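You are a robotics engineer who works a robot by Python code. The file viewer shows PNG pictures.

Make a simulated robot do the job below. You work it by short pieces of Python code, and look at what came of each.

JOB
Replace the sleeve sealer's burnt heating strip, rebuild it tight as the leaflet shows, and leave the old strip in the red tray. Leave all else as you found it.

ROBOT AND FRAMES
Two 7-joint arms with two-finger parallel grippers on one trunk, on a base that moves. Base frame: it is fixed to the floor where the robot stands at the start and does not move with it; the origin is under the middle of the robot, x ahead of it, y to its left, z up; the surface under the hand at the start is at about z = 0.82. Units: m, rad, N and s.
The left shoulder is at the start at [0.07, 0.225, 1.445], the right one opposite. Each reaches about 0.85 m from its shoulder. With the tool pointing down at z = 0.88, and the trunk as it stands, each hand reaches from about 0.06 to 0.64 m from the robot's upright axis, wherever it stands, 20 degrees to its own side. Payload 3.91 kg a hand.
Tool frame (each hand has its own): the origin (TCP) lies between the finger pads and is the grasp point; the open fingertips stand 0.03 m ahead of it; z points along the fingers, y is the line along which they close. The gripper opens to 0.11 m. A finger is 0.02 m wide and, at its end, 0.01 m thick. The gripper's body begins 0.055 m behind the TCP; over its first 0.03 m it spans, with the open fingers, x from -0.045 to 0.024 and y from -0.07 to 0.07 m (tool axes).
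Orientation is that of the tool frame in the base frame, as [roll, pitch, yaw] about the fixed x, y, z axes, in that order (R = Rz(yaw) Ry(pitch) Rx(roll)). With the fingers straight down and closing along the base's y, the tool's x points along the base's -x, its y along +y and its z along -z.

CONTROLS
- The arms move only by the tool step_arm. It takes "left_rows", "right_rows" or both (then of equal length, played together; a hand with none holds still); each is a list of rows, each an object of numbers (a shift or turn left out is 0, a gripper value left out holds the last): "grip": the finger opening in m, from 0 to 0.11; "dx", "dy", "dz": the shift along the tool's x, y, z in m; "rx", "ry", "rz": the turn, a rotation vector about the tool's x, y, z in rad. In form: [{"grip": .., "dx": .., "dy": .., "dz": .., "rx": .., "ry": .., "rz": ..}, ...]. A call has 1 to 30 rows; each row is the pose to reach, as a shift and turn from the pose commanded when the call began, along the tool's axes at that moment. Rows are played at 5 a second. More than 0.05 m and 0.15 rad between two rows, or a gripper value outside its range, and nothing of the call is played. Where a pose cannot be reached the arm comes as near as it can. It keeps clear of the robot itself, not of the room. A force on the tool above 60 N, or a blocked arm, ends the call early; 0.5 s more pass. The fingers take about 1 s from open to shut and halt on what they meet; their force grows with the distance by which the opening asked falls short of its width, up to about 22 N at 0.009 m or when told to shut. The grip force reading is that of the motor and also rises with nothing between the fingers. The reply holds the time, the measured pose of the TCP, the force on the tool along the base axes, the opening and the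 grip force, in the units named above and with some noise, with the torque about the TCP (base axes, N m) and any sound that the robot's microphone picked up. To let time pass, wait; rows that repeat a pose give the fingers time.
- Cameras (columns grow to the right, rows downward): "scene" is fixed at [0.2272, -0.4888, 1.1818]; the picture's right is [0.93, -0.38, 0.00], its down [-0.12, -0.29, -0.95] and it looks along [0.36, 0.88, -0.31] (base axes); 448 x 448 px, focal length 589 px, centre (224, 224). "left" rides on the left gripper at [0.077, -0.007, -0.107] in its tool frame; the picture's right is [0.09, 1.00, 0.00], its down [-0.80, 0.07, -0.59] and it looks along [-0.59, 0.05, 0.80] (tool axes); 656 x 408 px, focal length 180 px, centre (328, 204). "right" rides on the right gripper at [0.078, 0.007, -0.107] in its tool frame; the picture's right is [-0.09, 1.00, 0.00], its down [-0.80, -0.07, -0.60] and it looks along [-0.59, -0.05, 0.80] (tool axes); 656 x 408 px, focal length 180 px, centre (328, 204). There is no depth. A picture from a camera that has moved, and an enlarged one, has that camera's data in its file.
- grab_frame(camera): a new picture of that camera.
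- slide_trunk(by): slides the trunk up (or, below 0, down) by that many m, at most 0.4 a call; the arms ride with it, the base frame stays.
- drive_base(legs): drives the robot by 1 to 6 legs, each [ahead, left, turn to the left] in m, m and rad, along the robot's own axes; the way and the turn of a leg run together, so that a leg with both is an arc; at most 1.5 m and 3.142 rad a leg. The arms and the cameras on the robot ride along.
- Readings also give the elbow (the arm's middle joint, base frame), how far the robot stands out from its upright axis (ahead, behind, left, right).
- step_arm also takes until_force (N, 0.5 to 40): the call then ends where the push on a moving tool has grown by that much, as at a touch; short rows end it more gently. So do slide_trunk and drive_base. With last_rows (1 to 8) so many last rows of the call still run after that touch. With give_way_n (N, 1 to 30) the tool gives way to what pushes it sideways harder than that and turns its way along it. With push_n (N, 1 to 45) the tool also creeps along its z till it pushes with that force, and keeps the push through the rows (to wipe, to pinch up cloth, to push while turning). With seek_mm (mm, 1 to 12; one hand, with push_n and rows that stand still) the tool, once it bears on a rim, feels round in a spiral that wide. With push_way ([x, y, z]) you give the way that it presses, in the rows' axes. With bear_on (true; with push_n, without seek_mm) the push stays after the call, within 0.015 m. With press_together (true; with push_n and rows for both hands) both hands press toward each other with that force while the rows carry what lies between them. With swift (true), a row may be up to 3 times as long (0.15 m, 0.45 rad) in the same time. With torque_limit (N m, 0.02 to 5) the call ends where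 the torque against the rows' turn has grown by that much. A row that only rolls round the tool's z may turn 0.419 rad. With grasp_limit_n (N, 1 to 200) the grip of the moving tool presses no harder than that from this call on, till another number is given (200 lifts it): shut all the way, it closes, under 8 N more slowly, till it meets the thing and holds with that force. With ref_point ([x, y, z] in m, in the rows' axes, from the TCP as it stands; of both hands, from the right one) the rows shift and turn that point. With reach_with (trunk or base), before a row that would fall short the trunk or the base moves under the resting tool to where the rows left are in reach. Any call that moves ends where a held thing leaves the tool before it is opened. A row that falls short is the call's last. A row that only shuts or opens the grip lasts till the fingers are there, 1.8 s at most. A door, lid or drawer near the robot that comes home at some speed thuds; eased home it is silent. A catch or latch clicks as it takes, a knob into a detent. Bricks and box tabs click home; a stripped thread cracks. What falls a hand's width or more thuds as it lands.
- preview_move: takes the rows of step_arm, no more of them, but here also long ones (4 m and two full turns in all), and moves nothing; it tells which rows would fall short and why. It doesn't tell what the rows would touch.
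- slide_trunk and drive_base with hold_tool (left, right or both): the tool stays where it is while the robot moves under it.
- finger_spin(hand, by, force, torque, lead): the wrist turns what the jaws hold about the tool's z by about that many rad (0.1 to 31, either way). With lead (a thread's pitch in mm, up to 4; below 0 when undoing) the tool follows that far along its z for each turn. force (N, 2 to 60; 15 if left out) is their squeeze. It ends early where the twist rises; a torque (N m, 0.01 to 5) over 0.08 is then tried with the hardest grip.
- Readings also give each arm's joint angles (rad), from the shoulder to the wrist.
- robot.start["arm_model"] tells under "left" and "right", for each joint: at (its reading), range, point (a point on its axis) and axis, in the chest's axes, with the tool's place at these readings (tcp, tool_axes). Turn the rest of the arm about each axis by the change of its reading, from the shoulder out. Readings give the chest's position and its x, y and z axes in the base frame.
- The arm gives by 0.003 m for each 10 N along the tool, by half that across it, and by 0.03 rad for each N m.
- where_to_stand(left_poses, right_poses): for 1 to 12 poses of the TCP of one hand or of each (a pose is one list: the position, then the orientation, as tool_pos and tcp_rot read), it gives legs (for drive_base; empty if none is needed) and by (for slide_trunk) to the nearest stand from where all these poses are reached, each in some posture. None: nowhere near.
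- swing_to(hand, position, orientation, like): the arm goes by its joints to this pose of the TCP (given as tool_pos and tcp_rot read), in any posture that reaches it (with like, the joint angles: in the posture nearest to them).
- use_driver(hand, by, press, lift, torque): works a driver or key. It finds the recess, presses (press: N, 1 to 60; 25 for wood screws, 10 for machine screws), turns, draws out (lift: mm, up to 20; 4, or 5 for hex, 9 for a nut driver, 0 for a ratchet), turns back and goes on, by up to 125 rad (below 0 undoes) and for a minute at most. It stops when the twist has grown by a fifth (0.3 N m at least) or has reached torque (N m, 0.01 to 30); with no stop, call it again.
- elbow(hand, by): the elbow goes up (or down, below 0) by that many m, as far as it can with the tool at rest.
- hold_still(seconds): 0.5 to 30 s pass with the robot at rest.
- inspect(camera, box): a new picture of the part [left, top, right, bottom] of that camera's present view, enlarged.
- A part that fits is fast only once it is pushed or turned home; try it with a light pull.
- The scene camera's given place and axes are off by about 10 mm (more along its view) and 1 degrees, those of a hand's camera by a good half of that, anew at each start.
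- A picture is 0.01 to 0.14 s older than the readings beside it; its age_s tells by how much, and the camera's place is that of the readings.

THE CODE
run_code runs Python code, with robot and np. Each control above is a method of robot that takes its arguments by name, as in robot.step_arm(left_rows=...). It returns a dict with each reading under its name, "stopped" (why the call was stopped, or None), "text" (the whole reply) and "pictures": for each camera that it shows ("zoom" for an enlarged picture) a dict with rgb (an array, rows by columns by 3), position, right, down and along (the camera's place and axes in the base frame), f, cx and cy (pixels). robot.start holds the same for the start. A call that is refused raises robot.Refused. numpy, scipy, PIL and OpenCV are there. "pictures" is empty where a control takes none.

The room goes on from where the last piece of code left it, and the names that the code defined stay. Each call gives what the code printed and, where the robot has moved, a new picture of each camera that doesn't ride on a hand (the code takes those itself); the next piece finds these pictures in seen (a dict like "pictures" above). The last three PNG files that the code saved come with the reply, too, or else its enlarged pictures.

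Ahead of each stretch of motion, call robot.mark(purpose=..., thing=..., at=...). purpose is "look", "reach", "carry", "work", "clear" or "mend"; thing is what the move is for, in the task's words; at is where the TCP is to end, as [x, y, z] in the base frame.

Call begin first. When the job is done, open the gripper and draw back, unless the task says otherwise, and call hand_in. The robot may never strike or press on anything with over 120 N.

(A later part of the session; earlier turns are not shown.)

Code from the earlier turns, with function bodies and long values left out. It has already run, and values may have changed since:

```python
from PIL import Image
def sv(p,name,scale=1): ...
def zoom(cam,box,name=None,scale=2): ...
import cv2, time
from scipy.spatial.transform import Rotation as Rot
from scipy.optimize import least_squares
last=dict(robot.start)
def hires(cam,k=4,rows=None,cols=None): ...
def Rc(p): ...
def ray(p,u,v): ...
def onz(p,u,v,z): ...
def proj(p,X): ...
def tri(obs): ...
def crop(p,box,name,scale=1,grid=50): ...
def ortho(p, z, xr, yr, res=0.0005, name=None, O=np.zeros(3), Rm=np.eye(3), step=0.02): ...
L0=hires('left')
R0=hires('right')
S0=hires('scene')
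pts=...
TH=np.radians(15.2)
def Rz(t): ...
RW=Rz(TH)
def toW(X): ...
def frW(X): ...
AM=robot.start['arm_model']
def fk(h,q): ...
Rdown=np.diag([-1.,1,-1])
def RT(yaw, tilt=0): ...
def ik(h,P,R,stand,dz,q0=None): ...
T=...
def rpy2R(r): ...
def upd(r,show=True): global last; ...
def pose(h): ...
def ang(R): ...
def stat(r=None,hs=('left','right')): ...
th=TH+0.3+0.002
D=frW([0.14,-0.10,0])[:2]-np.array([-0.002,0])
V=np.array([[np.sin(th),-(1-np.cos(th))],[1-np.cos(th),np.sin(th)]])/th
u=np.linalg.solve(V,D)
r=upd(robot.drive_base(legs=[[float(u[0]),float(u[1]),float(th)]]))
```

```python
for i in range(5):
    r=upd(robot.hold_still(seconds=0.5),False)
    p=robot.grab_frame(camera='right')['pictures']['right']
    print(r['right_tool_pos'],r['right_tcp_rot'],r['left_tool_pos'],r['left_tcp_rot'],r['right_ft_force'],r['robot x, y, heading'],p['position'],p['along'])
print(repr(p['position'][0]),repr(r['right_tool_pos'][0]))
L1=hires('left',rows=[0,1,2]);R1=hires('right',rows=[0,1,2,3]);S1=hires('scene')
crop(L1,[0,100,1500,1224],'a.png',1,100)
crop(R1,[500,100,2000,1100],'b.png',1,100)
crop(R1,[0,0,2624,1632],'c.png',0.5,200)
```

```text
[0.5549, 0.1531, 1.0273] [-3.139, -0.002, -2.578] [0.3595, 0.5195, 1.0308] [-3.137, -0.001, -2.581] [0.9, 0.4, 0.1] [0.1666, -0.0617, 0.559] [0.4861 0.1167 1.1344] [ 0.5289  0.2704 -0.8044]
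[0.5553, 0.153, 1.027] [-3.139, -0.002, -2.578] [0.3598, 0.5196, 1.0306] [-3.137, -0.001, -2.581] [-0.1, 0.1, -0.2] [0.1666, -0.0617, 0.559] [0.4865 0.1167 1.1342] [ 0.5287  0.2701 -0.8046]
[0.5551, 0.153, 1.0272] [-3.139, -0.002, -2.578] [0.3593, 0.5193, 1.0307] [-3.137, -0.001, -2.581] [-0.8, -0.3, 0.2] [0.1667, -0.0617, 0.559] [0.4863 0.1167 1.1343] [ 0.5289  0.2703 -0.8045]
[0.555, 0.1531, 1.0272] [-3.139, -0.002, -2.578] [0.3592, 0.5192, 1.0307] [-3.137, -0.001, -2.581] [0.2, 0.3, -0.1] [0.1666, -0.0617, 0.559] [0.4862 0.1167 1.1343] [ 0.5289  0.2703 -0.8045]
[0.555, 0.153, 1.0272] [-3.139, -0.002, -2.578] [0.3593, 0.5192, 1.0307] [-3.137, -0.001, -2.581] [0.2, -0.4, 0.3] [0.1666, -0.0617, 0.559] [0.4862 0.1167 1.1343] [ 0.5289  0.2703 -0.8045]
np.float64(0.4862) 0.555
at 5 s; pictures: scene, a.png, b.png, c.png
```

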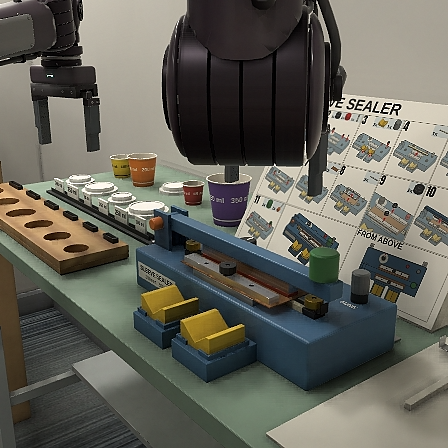

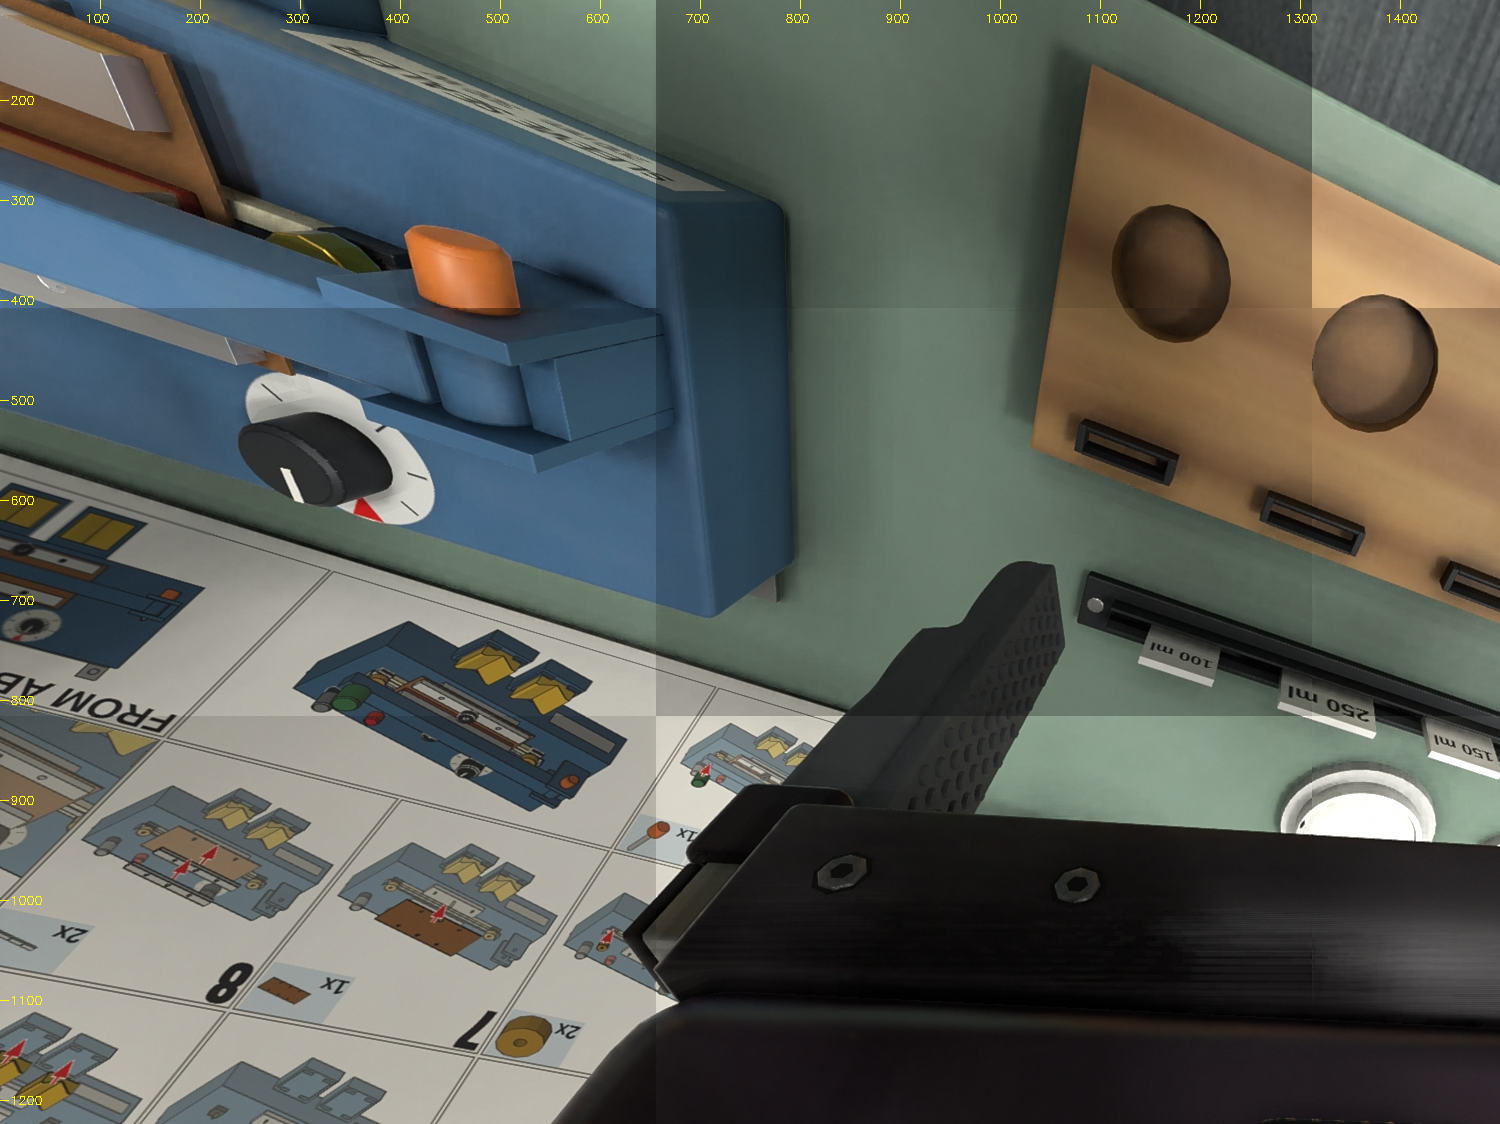

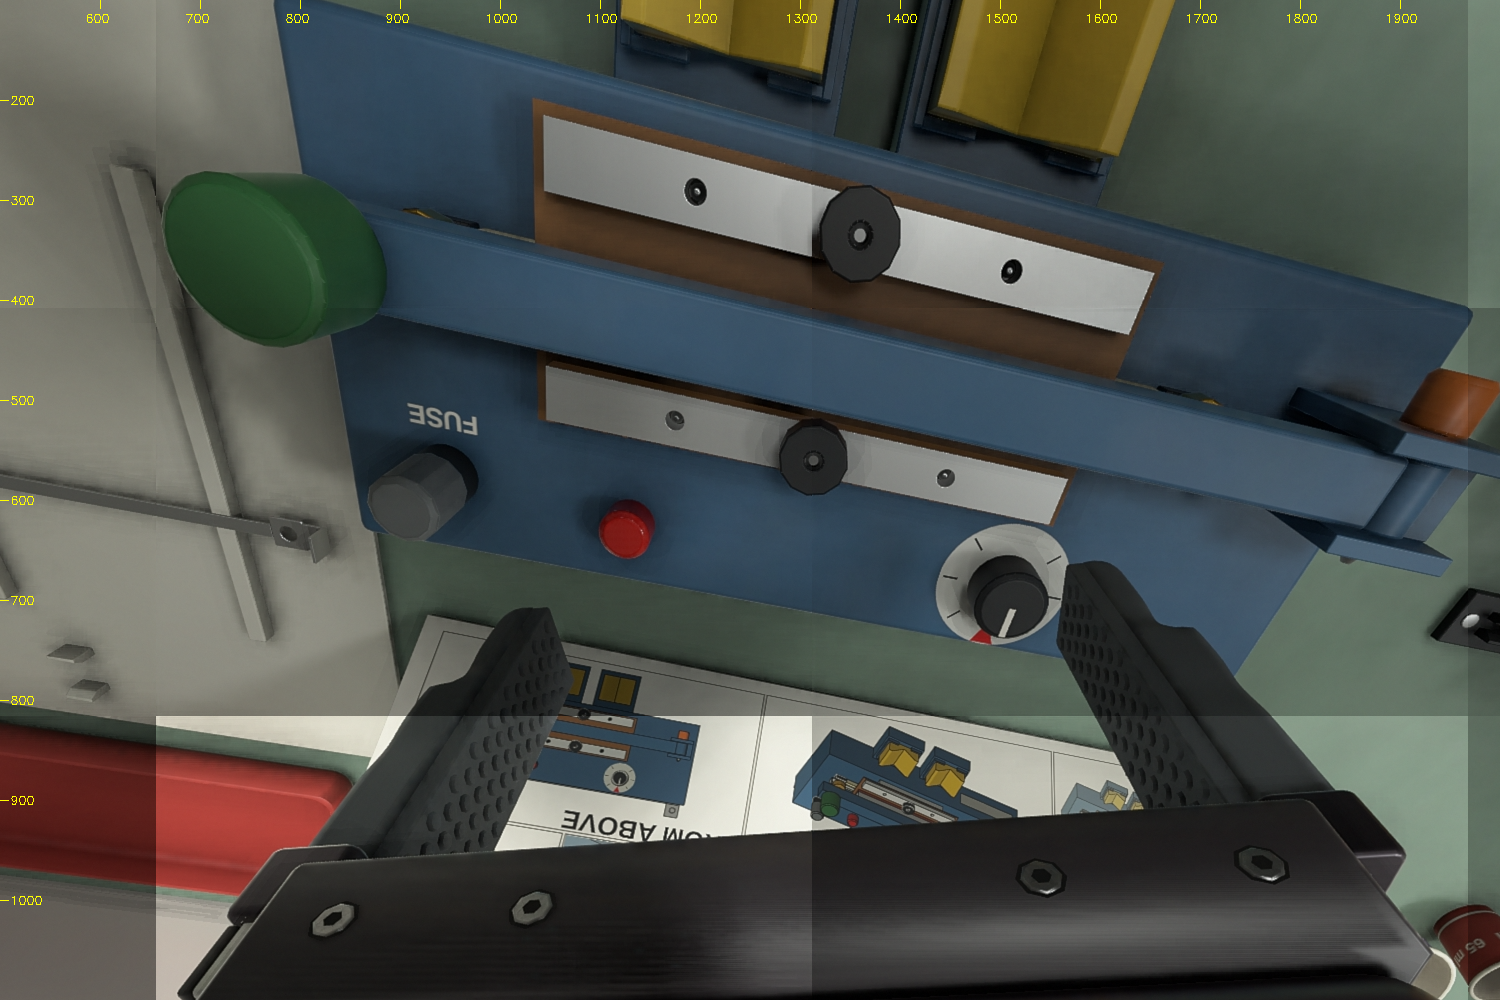

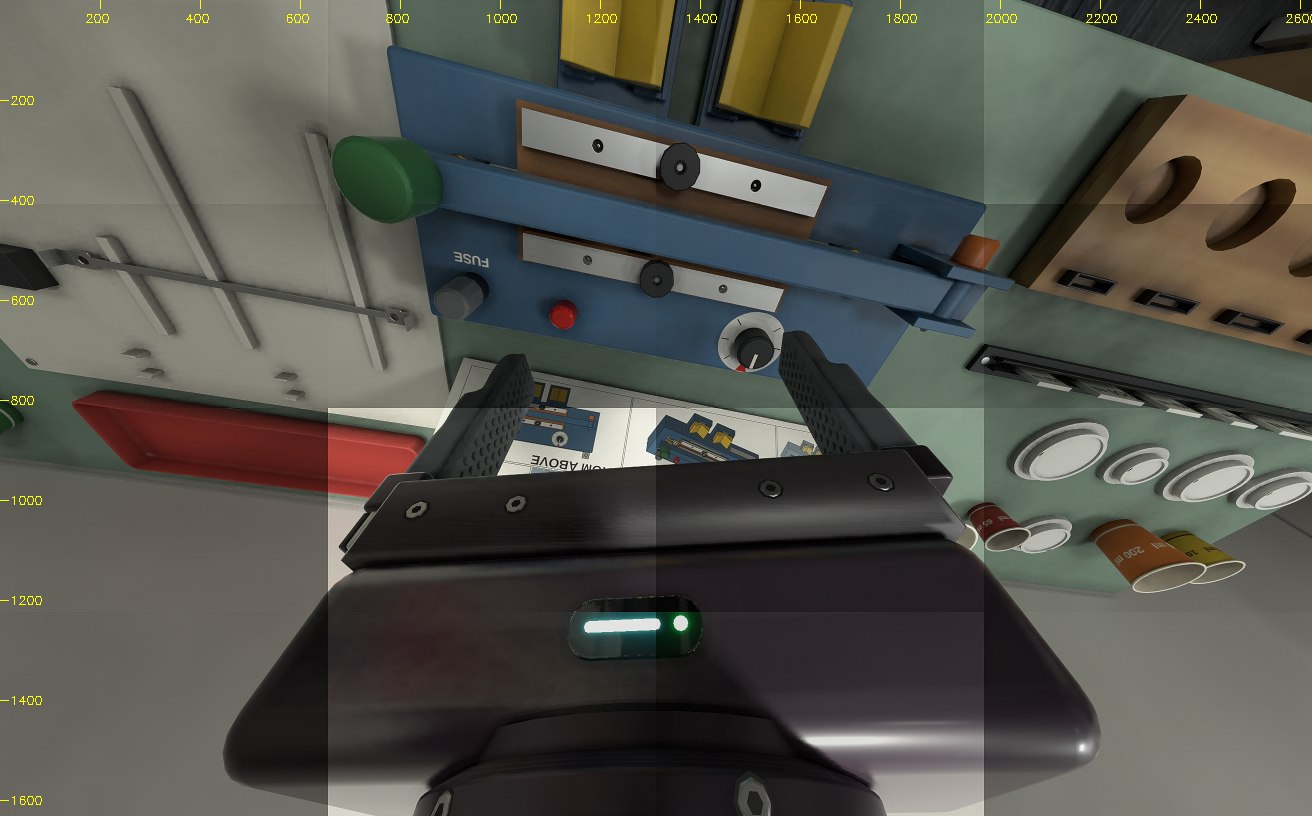

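```python
def mount(p,h):
    tp,tR=pose(h);return tR.T@(p['position']-tp),tR.T@Rc(p)
MT={'left':mount(L1,'left'),'right':mount(R1,'right')}
print(MT)
def tooluv(p,h,X):
    t,R=MT[h];q=(np.asarray(X)-t)@R
    return np.array([p['cx']+p['f']*q[0]/q[2],p['cy']+p['f']*q[1]/q[2]])
for h,p in(('left',L1),('right',R1)):
    for y in(-.055,.055):
        print(h,y,[tooluv(p,h,[x,y,.03]) for x in(.01,-.01)])
def sheet(items,name,half=30,scale=4,cols=5):
    tiles=[]
    for lab,p,uv in items:
        u,v=int(round(uv[0])),int(round(uv[1]))
        im=cv2.copyMakeBorder(p['rgb'],half,half,half,half,cv2.BORDER_CONSTANT)[max(v,0):max(v,0)+2*half,max(u,0):max(u,0)+2*half]
        if im.shape[:2]!=(2*half,2*half): im=np.zeros((2*half,2*half,3),np.uint8)
        im=im.astype(np.float32);lo,hi=np.percentile(im,[1,99.5]);im=np.clip((im-lo)/(hi-lo+1)*255,0,255).astype(np.uint8)
        im=cv2.resize(im,None,fx=scale,fy=scale,interpolation=cv2.INTER_CUBIC)
        c=(int(round((uv[0]-u+half)*scale)),int(round((uv[1]-v+half)*scale)))
        for d in((1,0),(-1,0),(0,1),(0,-1)): cv2.line(im,(c[0]+4*d[0],c[1]+4*d[1]),(c[0]+14*d[0],c[1]+14*d[1]),(255,0,255),1)
        cv2.putText(im,'%s %.0f,%.0f'%(lab,uv[0],uv[1]),(2,12),0,0.42,(0,255,0),1);cv2.rectangle(im,(0,0),(im.shape[1]-1,im.shape[0]-1),(255,255,255),1)
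        tiles.append(im)
    while len(tiles)%cols: tiles.append(np.zeros_like(tiles[0]))
    Image.fromarray(np.vstack([np.hstack(tiles[i:i+cols]) for i in range(0,len(tiles),cols)])).save(name)
crop(R1,[960,680,1110,800],'a.png',6,20)
crop(R1,[1520,640,1670,760],'b.png',6,20)
crop(R1,[1740,430,2060,700],'c.png',3.5,20)
```

```text
{'left': (array([ 0.0765, -0.0053, -0.1065]), array([[ 0.0907, -0.8003, -0.5927],
       [ 0.9959,  0.0729,  0.0539],
       [ 0.    , -0.5951,  0.8037]])), 'right': (array([ 0.0778,  0.0058, -0.107 ]), array([[-0.0887, -0.8002, -0.5931],
       [ 0.996 , -0.072 , -0.052 ],
       [-0.001 , -0.5953,  0.8035]]))}
left -0.055 [array([1039.1295,  660.2984]), array([1051.314 ,  744.7736])]
left 0.055 [array([1567.4626,  704.261 ]), array([1541.0667,  782.5135])]
right -0.055 [array([1055.3936,  708.3672]), array([1081.5456,  785.8236])]
right 0.055 [array([1579.6458,  665.5988]), array([1567.755 ,  749.0108])]
at 5 s; pictures: a.png, b.png, c.png
```

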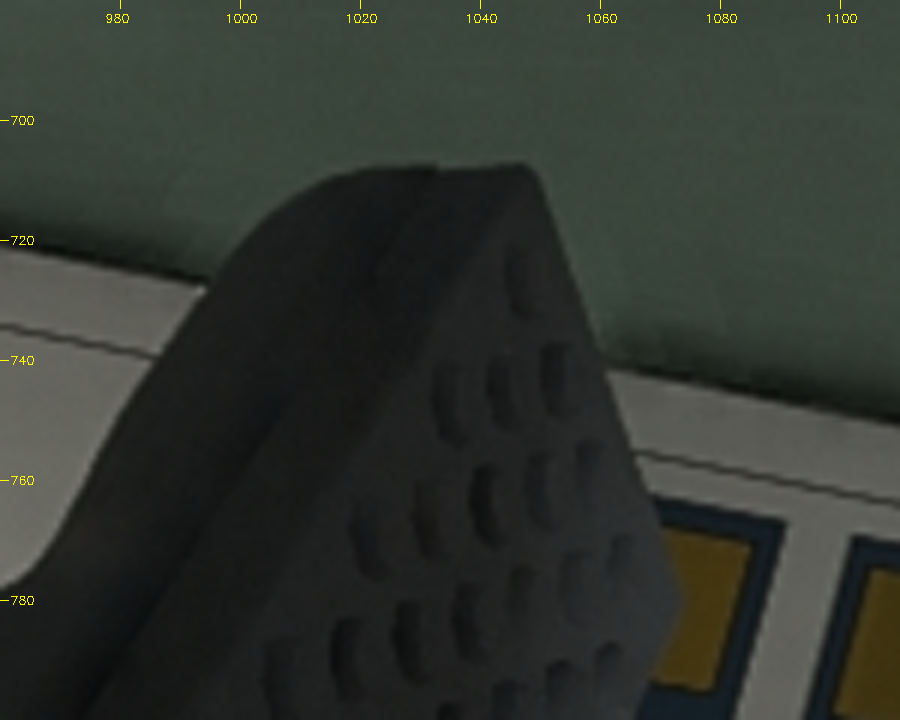

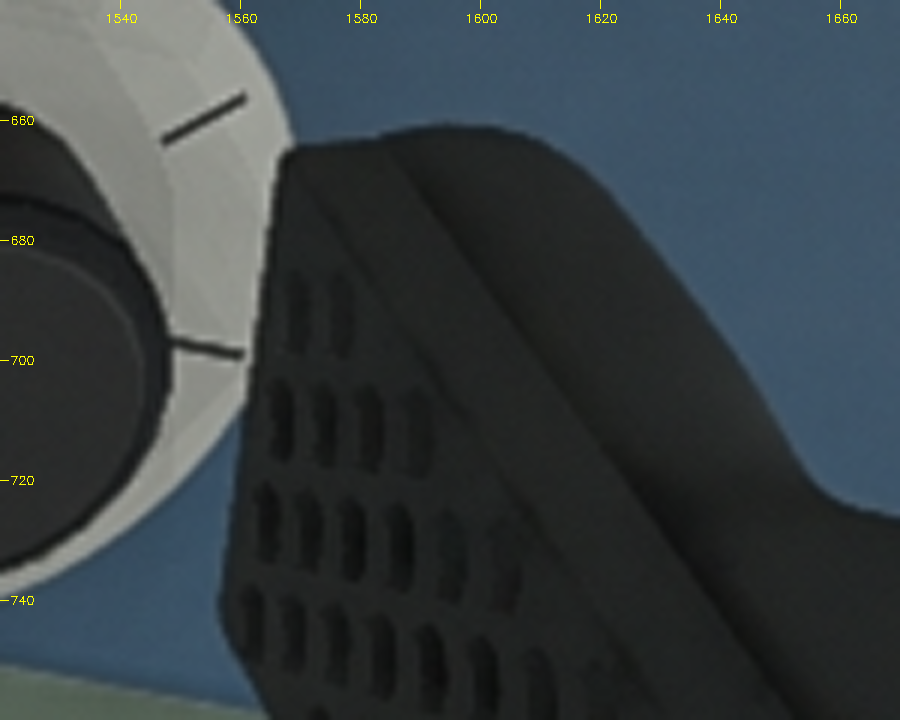

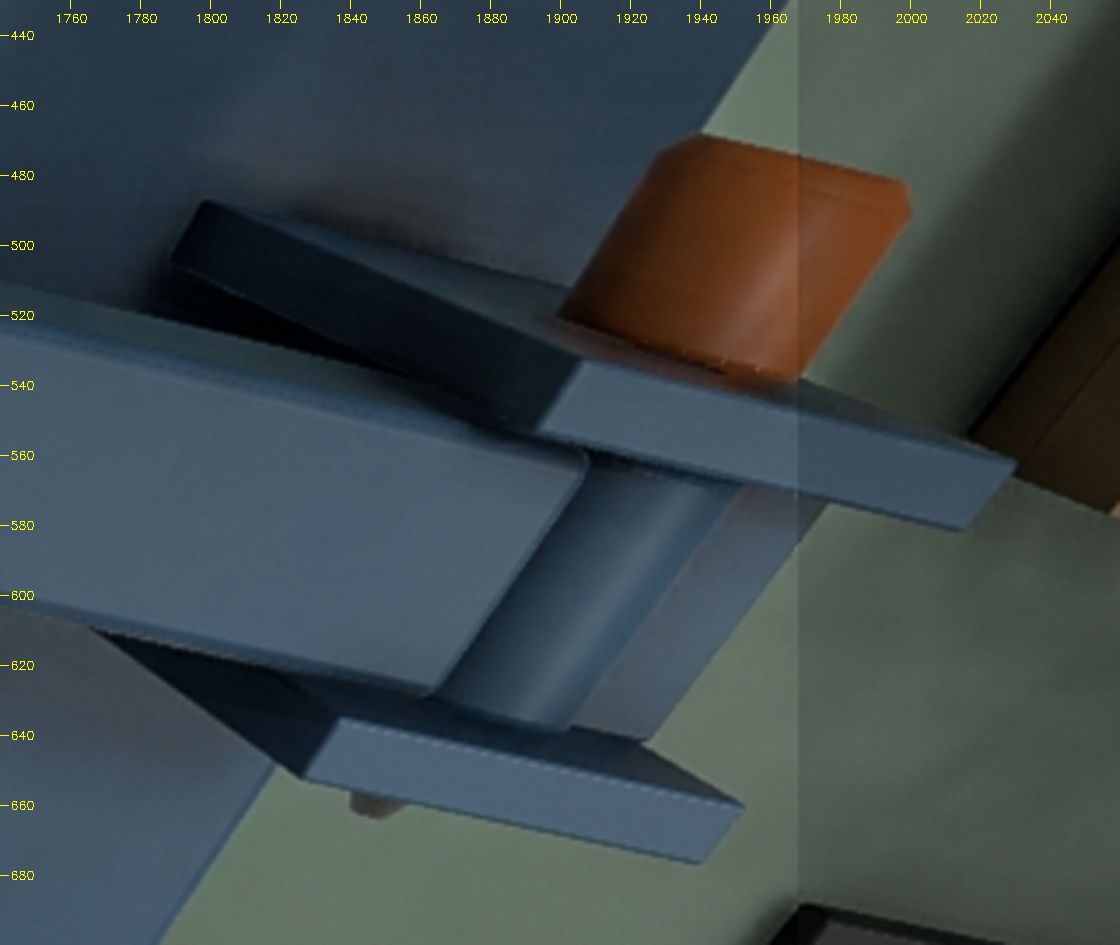

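```python
IM={'L0':L0,'R0':R0,'S0':S0,'L1':L1,'R1':R1}
OB={}
def add(im,**kw):
    for k,v in kw.items(): OB[(im,k)]=np.array(v,float)
for k,v in pts.items():
    for n,uv in zip(('L0','R0','S0'),v):
        if uv: OB[(n,k)]=np.array(uv,float)
add('R1',nutF=(1360,333),nutB=(1313,559),holeFL=(1511,371),holeFR=(1195,291),holeBL=(1445,578),holeBR=(1175,520),covFL=(1663,362),covFR=(1033,198),covBR=(1039,520),
 barFRf=(1044,214),barFRb=(1044,291),barFLf=(1653,373),barFLb=(1628,434),barBRb=(1046,519),barBLb=(1551,624),chkR=(1906,532),chkL=(2031,561),chkBR=(1826,652),chkBL=(1940,677),leafR=(928,715),dialtri=(1484,729),screwbd=(62,722))
add('L0',nutB=(653,733),holeBL=(784,701),holeBR=(572,739),barFRf=(313,583),barFRb=(357,629),barFLf=(767,485),barFLb=(798,537),barBRb=(501,772),barBLb=(895,702),covBL=(920,698),chkBR=(1016,658),chkBL=(1141,638),leafR=(678,906),leafL=(1384,823),screwbd=(259,1073))
add('R0',barFRf=(1530,719),barFRb=(1537,755),barFLf=(2046,561),barFLb=(2040,605),chkBR=(2364,686),chkBL=(2526,643),leafL=(2211,796),dialtri=(1947,823))
add('S0',barFRf=(1077,1192),barFRb=(1118,1178),barFLf=(738,1023),barFLb=(776,1013),chkBR=(753,845),chkBL=(693,821))
add('L1',covFL=(166,153),covBL=(294,474),barFLf=(101,154),barFLb=(134,230),barBLb=(237,463),chkR=(319,376),chkL=(503,443),chkBR=(374,514),chkBL=(536,571),dialtri=(362,599))
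FT={'right':[(1049,707),(1074,781),(1567,665),(1556,743)],'left':[(1054,665),(1065,742),(1590,710),(1564,782)]}
it=[(i+' '+k,IM[i],uv) for (i,k),uv in OB.items()]
it+=[('ft',L0,uv) for uv in FT['left']]
it.sort(key=lambda t:t[0])
print(len(it))
sheet(it[:35],'a.png',half=22,scale=4,cols=7);sheet(it[35:70],'b.png',half=22,scale=4,cols=7);sheet(it[70:],'c.png',half=22,scale=4,cols=7)
```

```text
94
at 5 s; pictures: a.png, b.png, c.png
```

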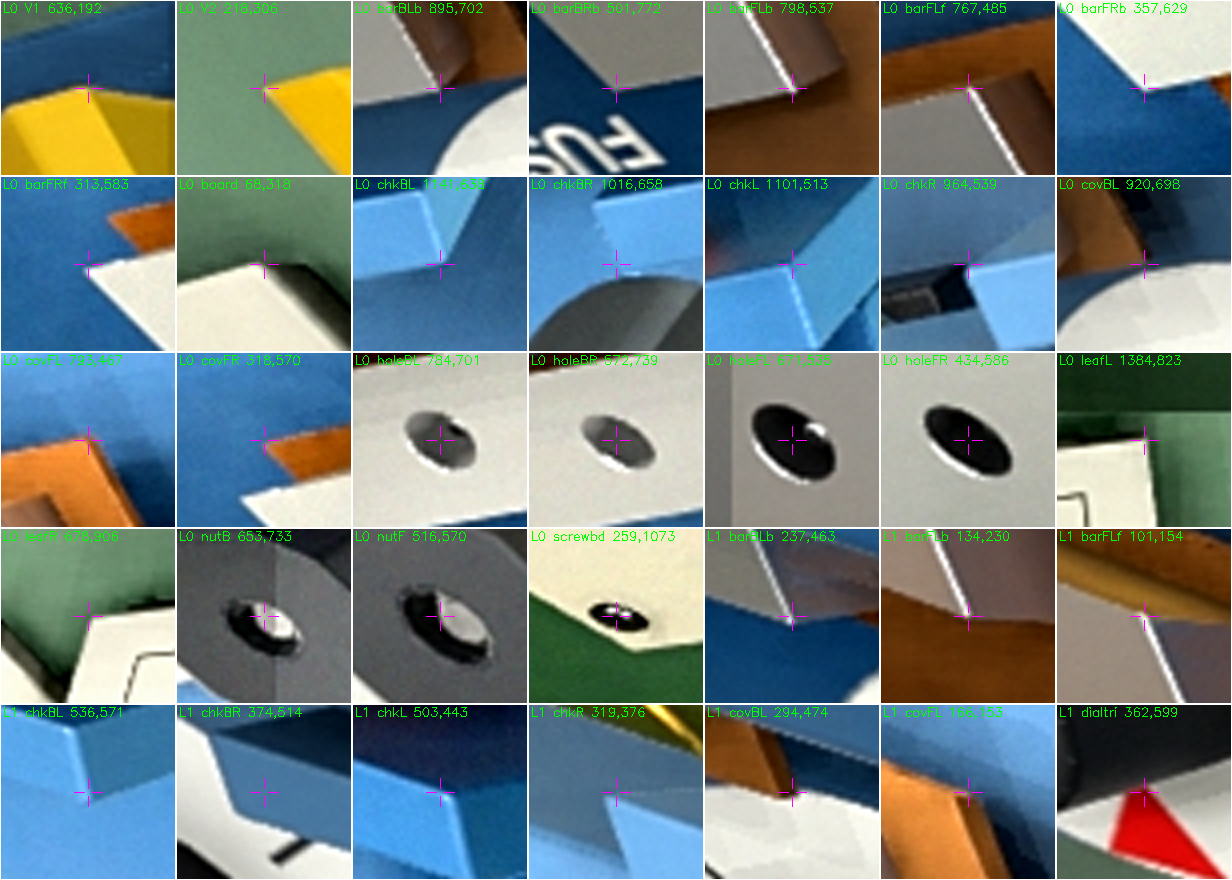

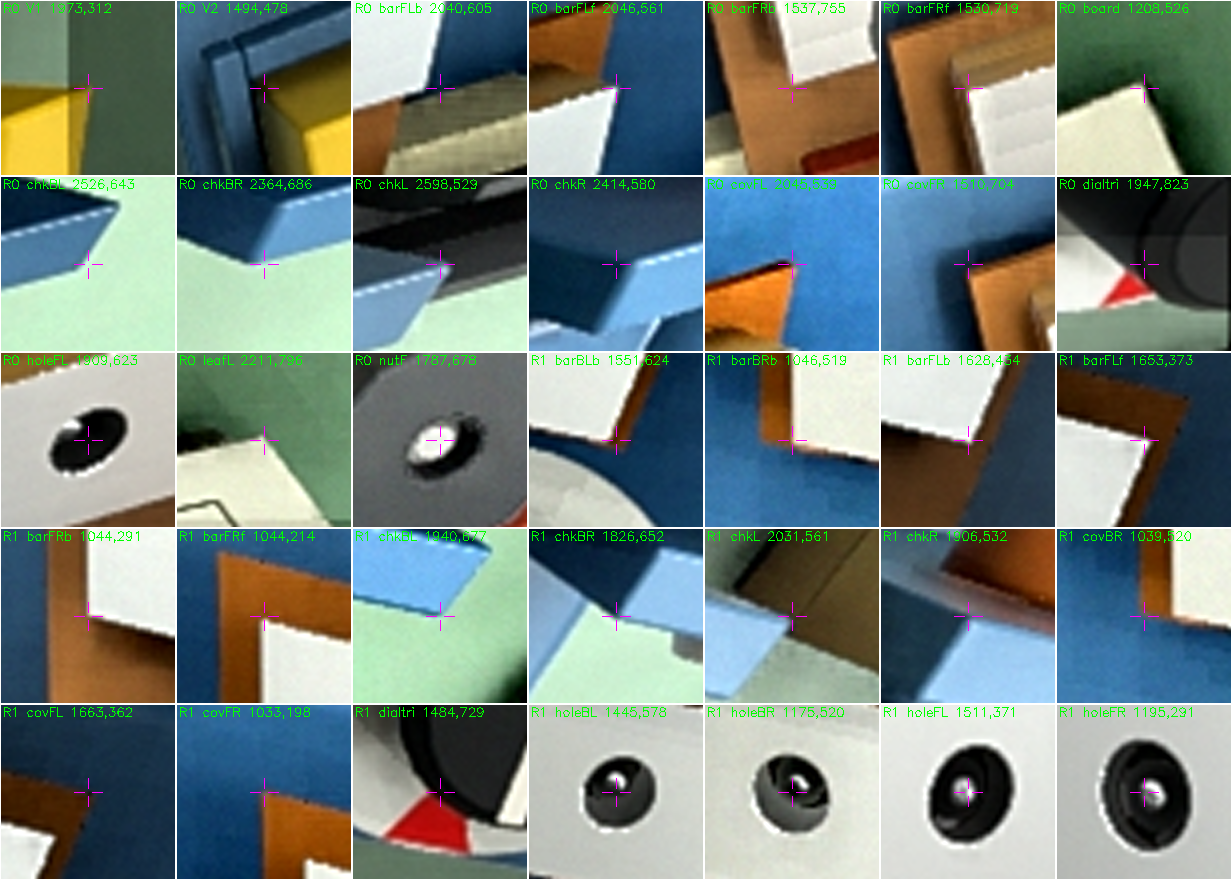

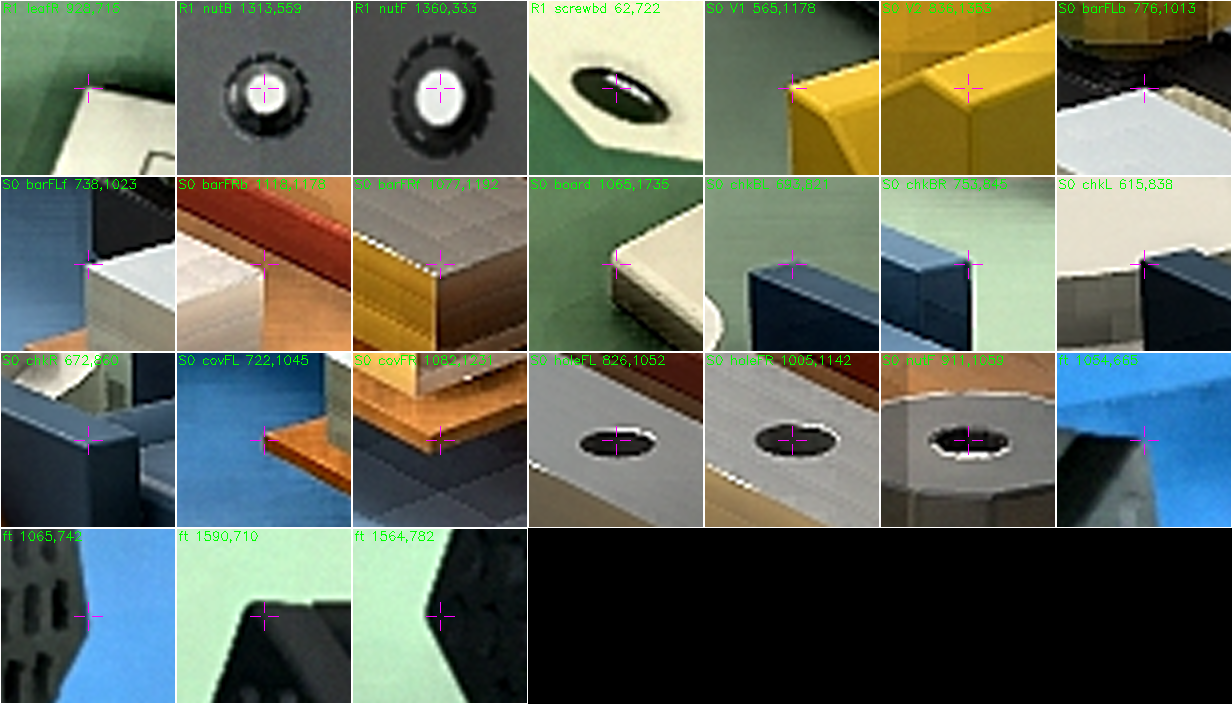

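```python
add('L0',nutB=(653,735.5),nutF=(517,572),covFL=(792,467),holeFR=(433.5,586.5))
add('L1',covFL=(163,153),chkBR=(367,519),chkL=(506,443),chkR=(316,377))
add('R0',chkR=(2418,580),chkL=(2600,529),chkBL=(2523,644),chkBR=(2360,686),barFLb=(2037,605),barFRb=(1537,753),V2=(1500,486),nutF=(1788,679))
add('R1',holeFL=(1511.7,371.3),holeFR=(1195.5,291.7),holeBL=(1445.7,578.3),holeBR=(1175,520.5),covFL=(1662,361),nutF=(1360.3,335),nutB=(1313.5,560.5))
add('S0',V2=(836,1357),barFRf=(1076,1194),barFRb=(1117,1179),covFR=(1080,1232),chkR=(672,861),chkL=(614,837))
for k in list(OB):
    if k[1] in('dialtri','covBL','covBR'): del OB[k]
FT['left']=[(1054,664),(1065,745),(1586,706),(1560,782)]
CAL={'left':np.zeros(6),'right':np.zeros(6),'scene':np.zeros(6)}
def cal(p,c=None,d=None):
    c=CAL[p['cam']] if c is None else c
    R=Rc(p);q=dict(p);q['position']=p['position']+R@c[:3];R2=R@Rot.from_rotvec(c[3:]).as_matrix()
    if d is not None: q['position']=q['position']+d[:3];R2=Rot.from_rotvec(d[3:]).as_matrix()@R2
    q['right'],q['down'],q['along']=R2.T;return q
PT={};DP={}
def BA(extra=None,verbose=True,sp=0.0002,sr=0.0004):
    global PT
    names=sorted({k for i,k in OB if sum(1 for j,kk in OB if kk==k)>1});ims=[i for i in IM if IM[i]['cam']!='scene' and any(j==i for j,k in OB)]
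    X0=[tri([(cal(IM[i]),*uv) for (i,kk),uv in OB.items() if kk==k])[0] for k in names]
    x0=np.r_[CAL['left'],CAL['right'],CAL['scene'],0.0095,0.03,0.055,np.zeros(6*len(ims)),np.ravel(X0)];n0=21+6*len(ims)
    by={i:[(names.index(k),uv) for (j,k),uv in OB.items() if j==i and k in names] for i in IM};by={i:v for i,v in by.items() if v}
    def f(x,det=False):
        c={'left':x[:6],'right':x[6:12],'scene':x[12:18]};X=x[n0:].reshape(-1,3);r=[];D={}
        for i,v in by.items():
            d=x[21+6*ims.index(i):27+6*ims.index(i)] if i in ims else None
            e=proj(cal(IM[i],c[IM[i]['cam']],d),X[[a for a,b in v]])-np.array([b for a,b in v]);r.append(e.ravel()/(1.0 if IM[i]['cam']!='scene' else 1.5))
            for (a,b),ee in zip(v,e): D[(i,names[a])]=ee
        for h in('left','right'):
            t,R=MT[h];p=cal(dict(position=t,right=R[:,0],down=R[:,1],along=R[:,2],f=720,cx=1312,cy=816,cam=h),c[h])
            w,zt,yy=x[18:21];e=proj(p,np.array([[w,-yy,zt],[-w,-yy,zt],[w,yy,zt],[-w,yy,zt]]))-np.array(FT[h]);r.append(e.ravel()/1.5);D[(h,'ft')]=e.ravel()
            r.append(c[h]/np.r_[[.004]*3,[.008]*3])
        r.append(c['scene']/np.r_[[.01]*3,[.017]*3]);r.append([(x[18]-.0095)/.001,(x[19]-.03)/.0007,(x[20]-.055)/.0003])
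        r.append(x[21:n0]/np.tile(np.r_[[sp]*3,[sr]*3],len(ims)))
        if extra: r.append(extra({k:toW(X[j]) for j,k in enumerate(names)}))
        return D if det else np.concatenate(r)
    s=least_squares(f,x0,loss='soft_l1',f_scale=1.5,x_scale=0.001)
    x=s.x;CAL.update(left=x[:6],right=x[6:12],scene=x[12:18]);PT={k:toW(x[n0+3*j:n0+3*j+3]) for j,k in enumerate(names)}
    for j,i in enumerate(ims): DP[i]=x[21+6*j:27+6*j]
    sd=np.sqrt(np.diag(np.linalg.inv(s.jac.T@s.jac)))
    D=f(x,True);print('cost',s.cost,'finger',x[18:21]);print(CAL,'sd',sd[:12])
    print({k:np.round(v,1) for k,v in D.items() if np.abs(v).max()>2.2})
    if verbose:
        for j,k in enumerate(names): print(k,PT[k],np.round(sd[n0+3*j:n0+3*j+3]*1000,1))
BA()
```

```text
cost 36.42128305450969 finger [0.0096 0.0301 0.0553]
{'left': array([-0.0034,  0.001 ,  0.0008,  0.009 , -0.001 ,  0.0031]), 'right': array([ 0.0019,  0.0009, -0.0021, -0.0004,  0.0004,  0.0005]), 'scene': array([ 0.0016,  0.0036, -0.001 ,  0.0037,  0.0037,  0.0012])} sd [0.0003 0.0006 0.001  0.0027 0.0018 0.001  0.0003 0.0007 0.001  0.0032 0.0017 0.001 ]
{('S0', 'V2'): array([0.9, 2.5])}
V1 [0.425  0.0738 0.8649] [0.6 0.4 1.2]
V2 [ 0.4251 -0.0731  0.8644] [0.7 0.5 1.3]
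barBLb [0.5757 0.0868 0.8967] [0.6 0.4 1.1]
barBRb [ 0.5768 -0.0842  0.8957] [0.7 0.5 1.3]
barFLb [0.516  0.086  0.8964] [0.5 0.3 1.1]
barFLf [0.5002 0.0858 0.8962] [0.5 0.3 1.1]
barFRb [ 0.5166 -0.0841  0.8961] [0.7 0.4 1.2]
barFRf [ 0.5005 -0.0841  0.8959] [0.6 0.3 1.2]
board [ 0.4092 -0.1856  0.8197] [0.8 0.5 1.4]
chkBL [0.5554 0.196  0.9321] [0.5 0.3 1.1]
chkBR [0.5555 0.1564 0.9321] [0.5 0.3 1.1]
chkL [0.5199 0.196  0.9321] [0.5 0.3 1.1]
chkR [0.52   0.1563 0.9322] [0.5 0.3 1.1]
covFL [0.497  0.0906 0.8879] [0.5 0.3 1.1]
covFR [ 0.4975 -0.0894  0.8874] [0.7 0.4 1.2]
holeBL [0.5682 0.0462 0.8964] [0.6 0.4 1.2]
holeBR [ 0.5685 -0.0438  0.8964] [0.7 0.4 1.3]
holeFL [0.5081 0.046  0.8964] [0.6 0.3 1.1]
holeFR [ 0.5084 -0.0442  0.8962] [0.6 0.4 1.2]
leafL [0.7192 0.2576 0.8225] [1.1 0.9 1.5]
leafR [ 0.7058 -0.163   0.8228] [1.4 0.9 1.9]
nutB [0.5682 0.0012 0.908 ] [0.6 0.4 1.2]
nutF [0.5081 0.001  0.9083] [0.6 0.3 1.1]
screwbd [ 0.8043 -0.593   0.8174] [5.2 5.9 3.9]
at 5 s; pictures: none, as the robot has not moved
```

```python
TH=np.radians(15.32);RW=Rz(TH);BA(verbose=False)
print({k:PT[k] for k in('nutF','nutB','chkL','chkR','chkBL','covFL','covFR')})
def C(i): return cal(IM[i],None,DP.get(i)) if isinstance(i,str) else cal(i)
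def onW(i,uv,ax,val):
    o,d=ray(C(i),*uv);o=toW(o);d=toW(d);return o+d*(val-o[ax])/d[ax]
def circ(c,r,ax=2,n=48):
    t=np.linspace(0,2*np.pi,n);P=np.zeros((n,3));o=[k for k in range(3) if k!=ax];P[:,o[0]]=r*np.cos(t);P[:,o[1]]=r*np.sin(t);return P+c
def boxl(a0,a1,b0,b1,z0,z1):
    sq=lambda z:np.array([[a0,b0,z],[a1,b0,z],[a1,b1,z],[a0,b1,z],[a0,b0,z]])
    return [sq(z0),sq(z1)]+[np.array([[a,b,z0],[a,b,z1]]) for a in(a0,a1) for b in(b0,b1)]
def over(i,lines,cen,half,size=600,name=None,gain=True):
    p=C(i);uv=proj(p,frW(cen));q=(frW(cen)-p['position'])@Rc(p);hp=int(half*p['f']/q[2]);s=size/(2*hp)
    x0,y0=int(uv[0])-hp,int(uv[1])-hp
    M=np.array([[s,0,-x0*s+(s-1)/2],[0,s,-y0*s+(s-1)/2]]);im=cv2.warpAffine(p['rgb'],M,(size,size),flags=cv2.INTER_CUBIC)
    if gain:
        f=im.astype(np.float32);f=(f/max(np.percentile(f,99.5),1)).clip(0,1)**0.75;im=(f*255).astype(np.uint8)
    for l in lines:
        w=(proj(p,frW(l))-[x0,y0])*s-0.5
        cv2.polylines(im,[np.round(w*16).astype(np.int32)],False,(255,0,255),1,cv2.LINE_AA,4)
    cv2.putText(im,'%s x0=%d y0=%d s=%.3f'%(i if isinstance(i,str) else '',x0,y0,s),(2,14),0,0.5,(0,255,0),1)
    if name: Image.fromarray(im).save(name)
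    return im
def row(ims,name): Image.fromarray(np.hstack(ims)).save(name)
pc=np.array([0.5202,0.175,0.918])
ln=[circ(pc,0.009,0),circ(pc-[0.016,0,0],0.009,0),circ(pc+[0.039,0,0],0.0025,0)]
row([over(i,ln,pc,0.035,450) for i in('L0','R1','S0')],'a.png')
row([over(i,ln,pc,0.035,450) for i in('L1','R0')],'b.png')
```

```text
cost 36.42128305451056 finger [0.0096 0.0301 0.0553]
{'left': array([-0.0034,  0.001 ,  0.0008,  0.009 , -0.001 ,  0.0031]), 'right': array([ 0.0019,  0.0009, -0.0021, -0.0004,  0.0004,  0.0005]), 'scene': array([ 0.0016,  0.0036, -0.001 ,  0.0037,  0.0037,  0.0012])} sd [0.0003 0.0006 0.001  0.0027 0.0018 0.001  0.0003 0.0007 0.001  0.0032 0.0017 0.001 ]
{('S0', 'V2'): array([0.9, 2.5])}
{'nutF': array([ 0.5081, -0.0001,  0.9083]), 'nutB': array([ 0.5682, -0.    ,  0.908 ]), 'chkL': array([0.5203, 0.1949, 0.9321]), 'chkR': array([0.5204, 0.1552, 0.9322]), 'chkBL': array([0.5558, 0.1948, 0.9321]), 'covFL': array([0.4972, 0.0896, 0.8879]), 'covFR': array([ 0.4973, -0.0904,  0.8874])}
at 5 s; pictures: a.png, b.png
```

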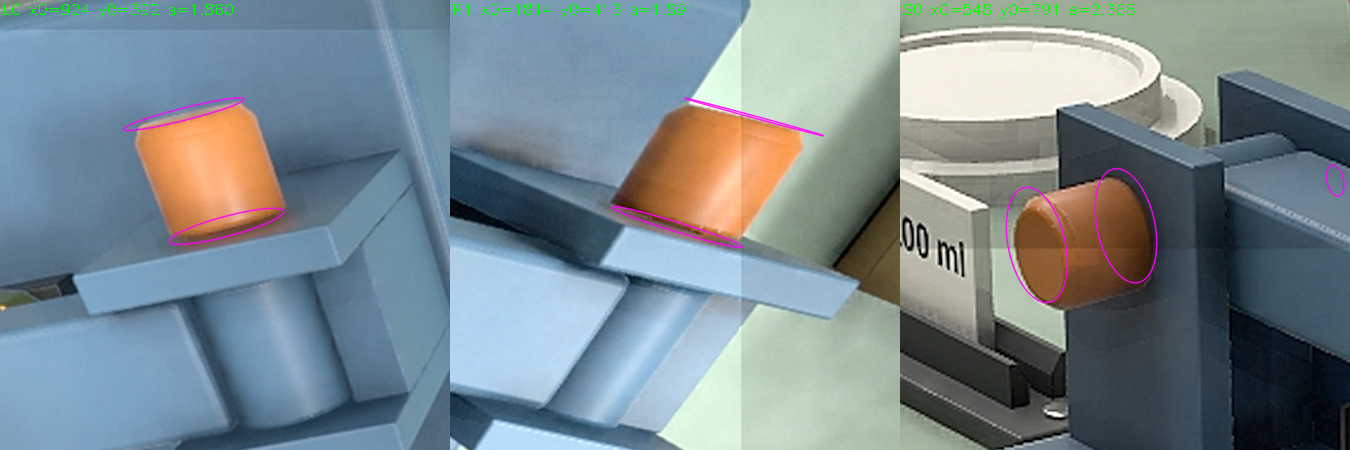

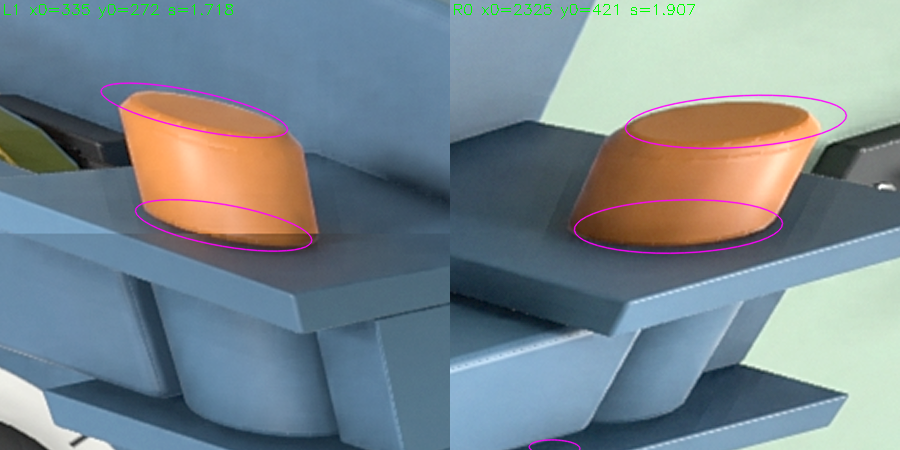

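```python
ortho(C('R1'),0.8197,(0.52,0.98),(-0.62,-0.15),0.0005,'a.png',Rm=RW,step=0.02)
z1=zoom('right',[45,160,165,215],'b.png')
z2=zoom('right',[150,130,230,180],'c.png')
```

```text
at 5 s; pictures: a.png, b.png, c.png
```

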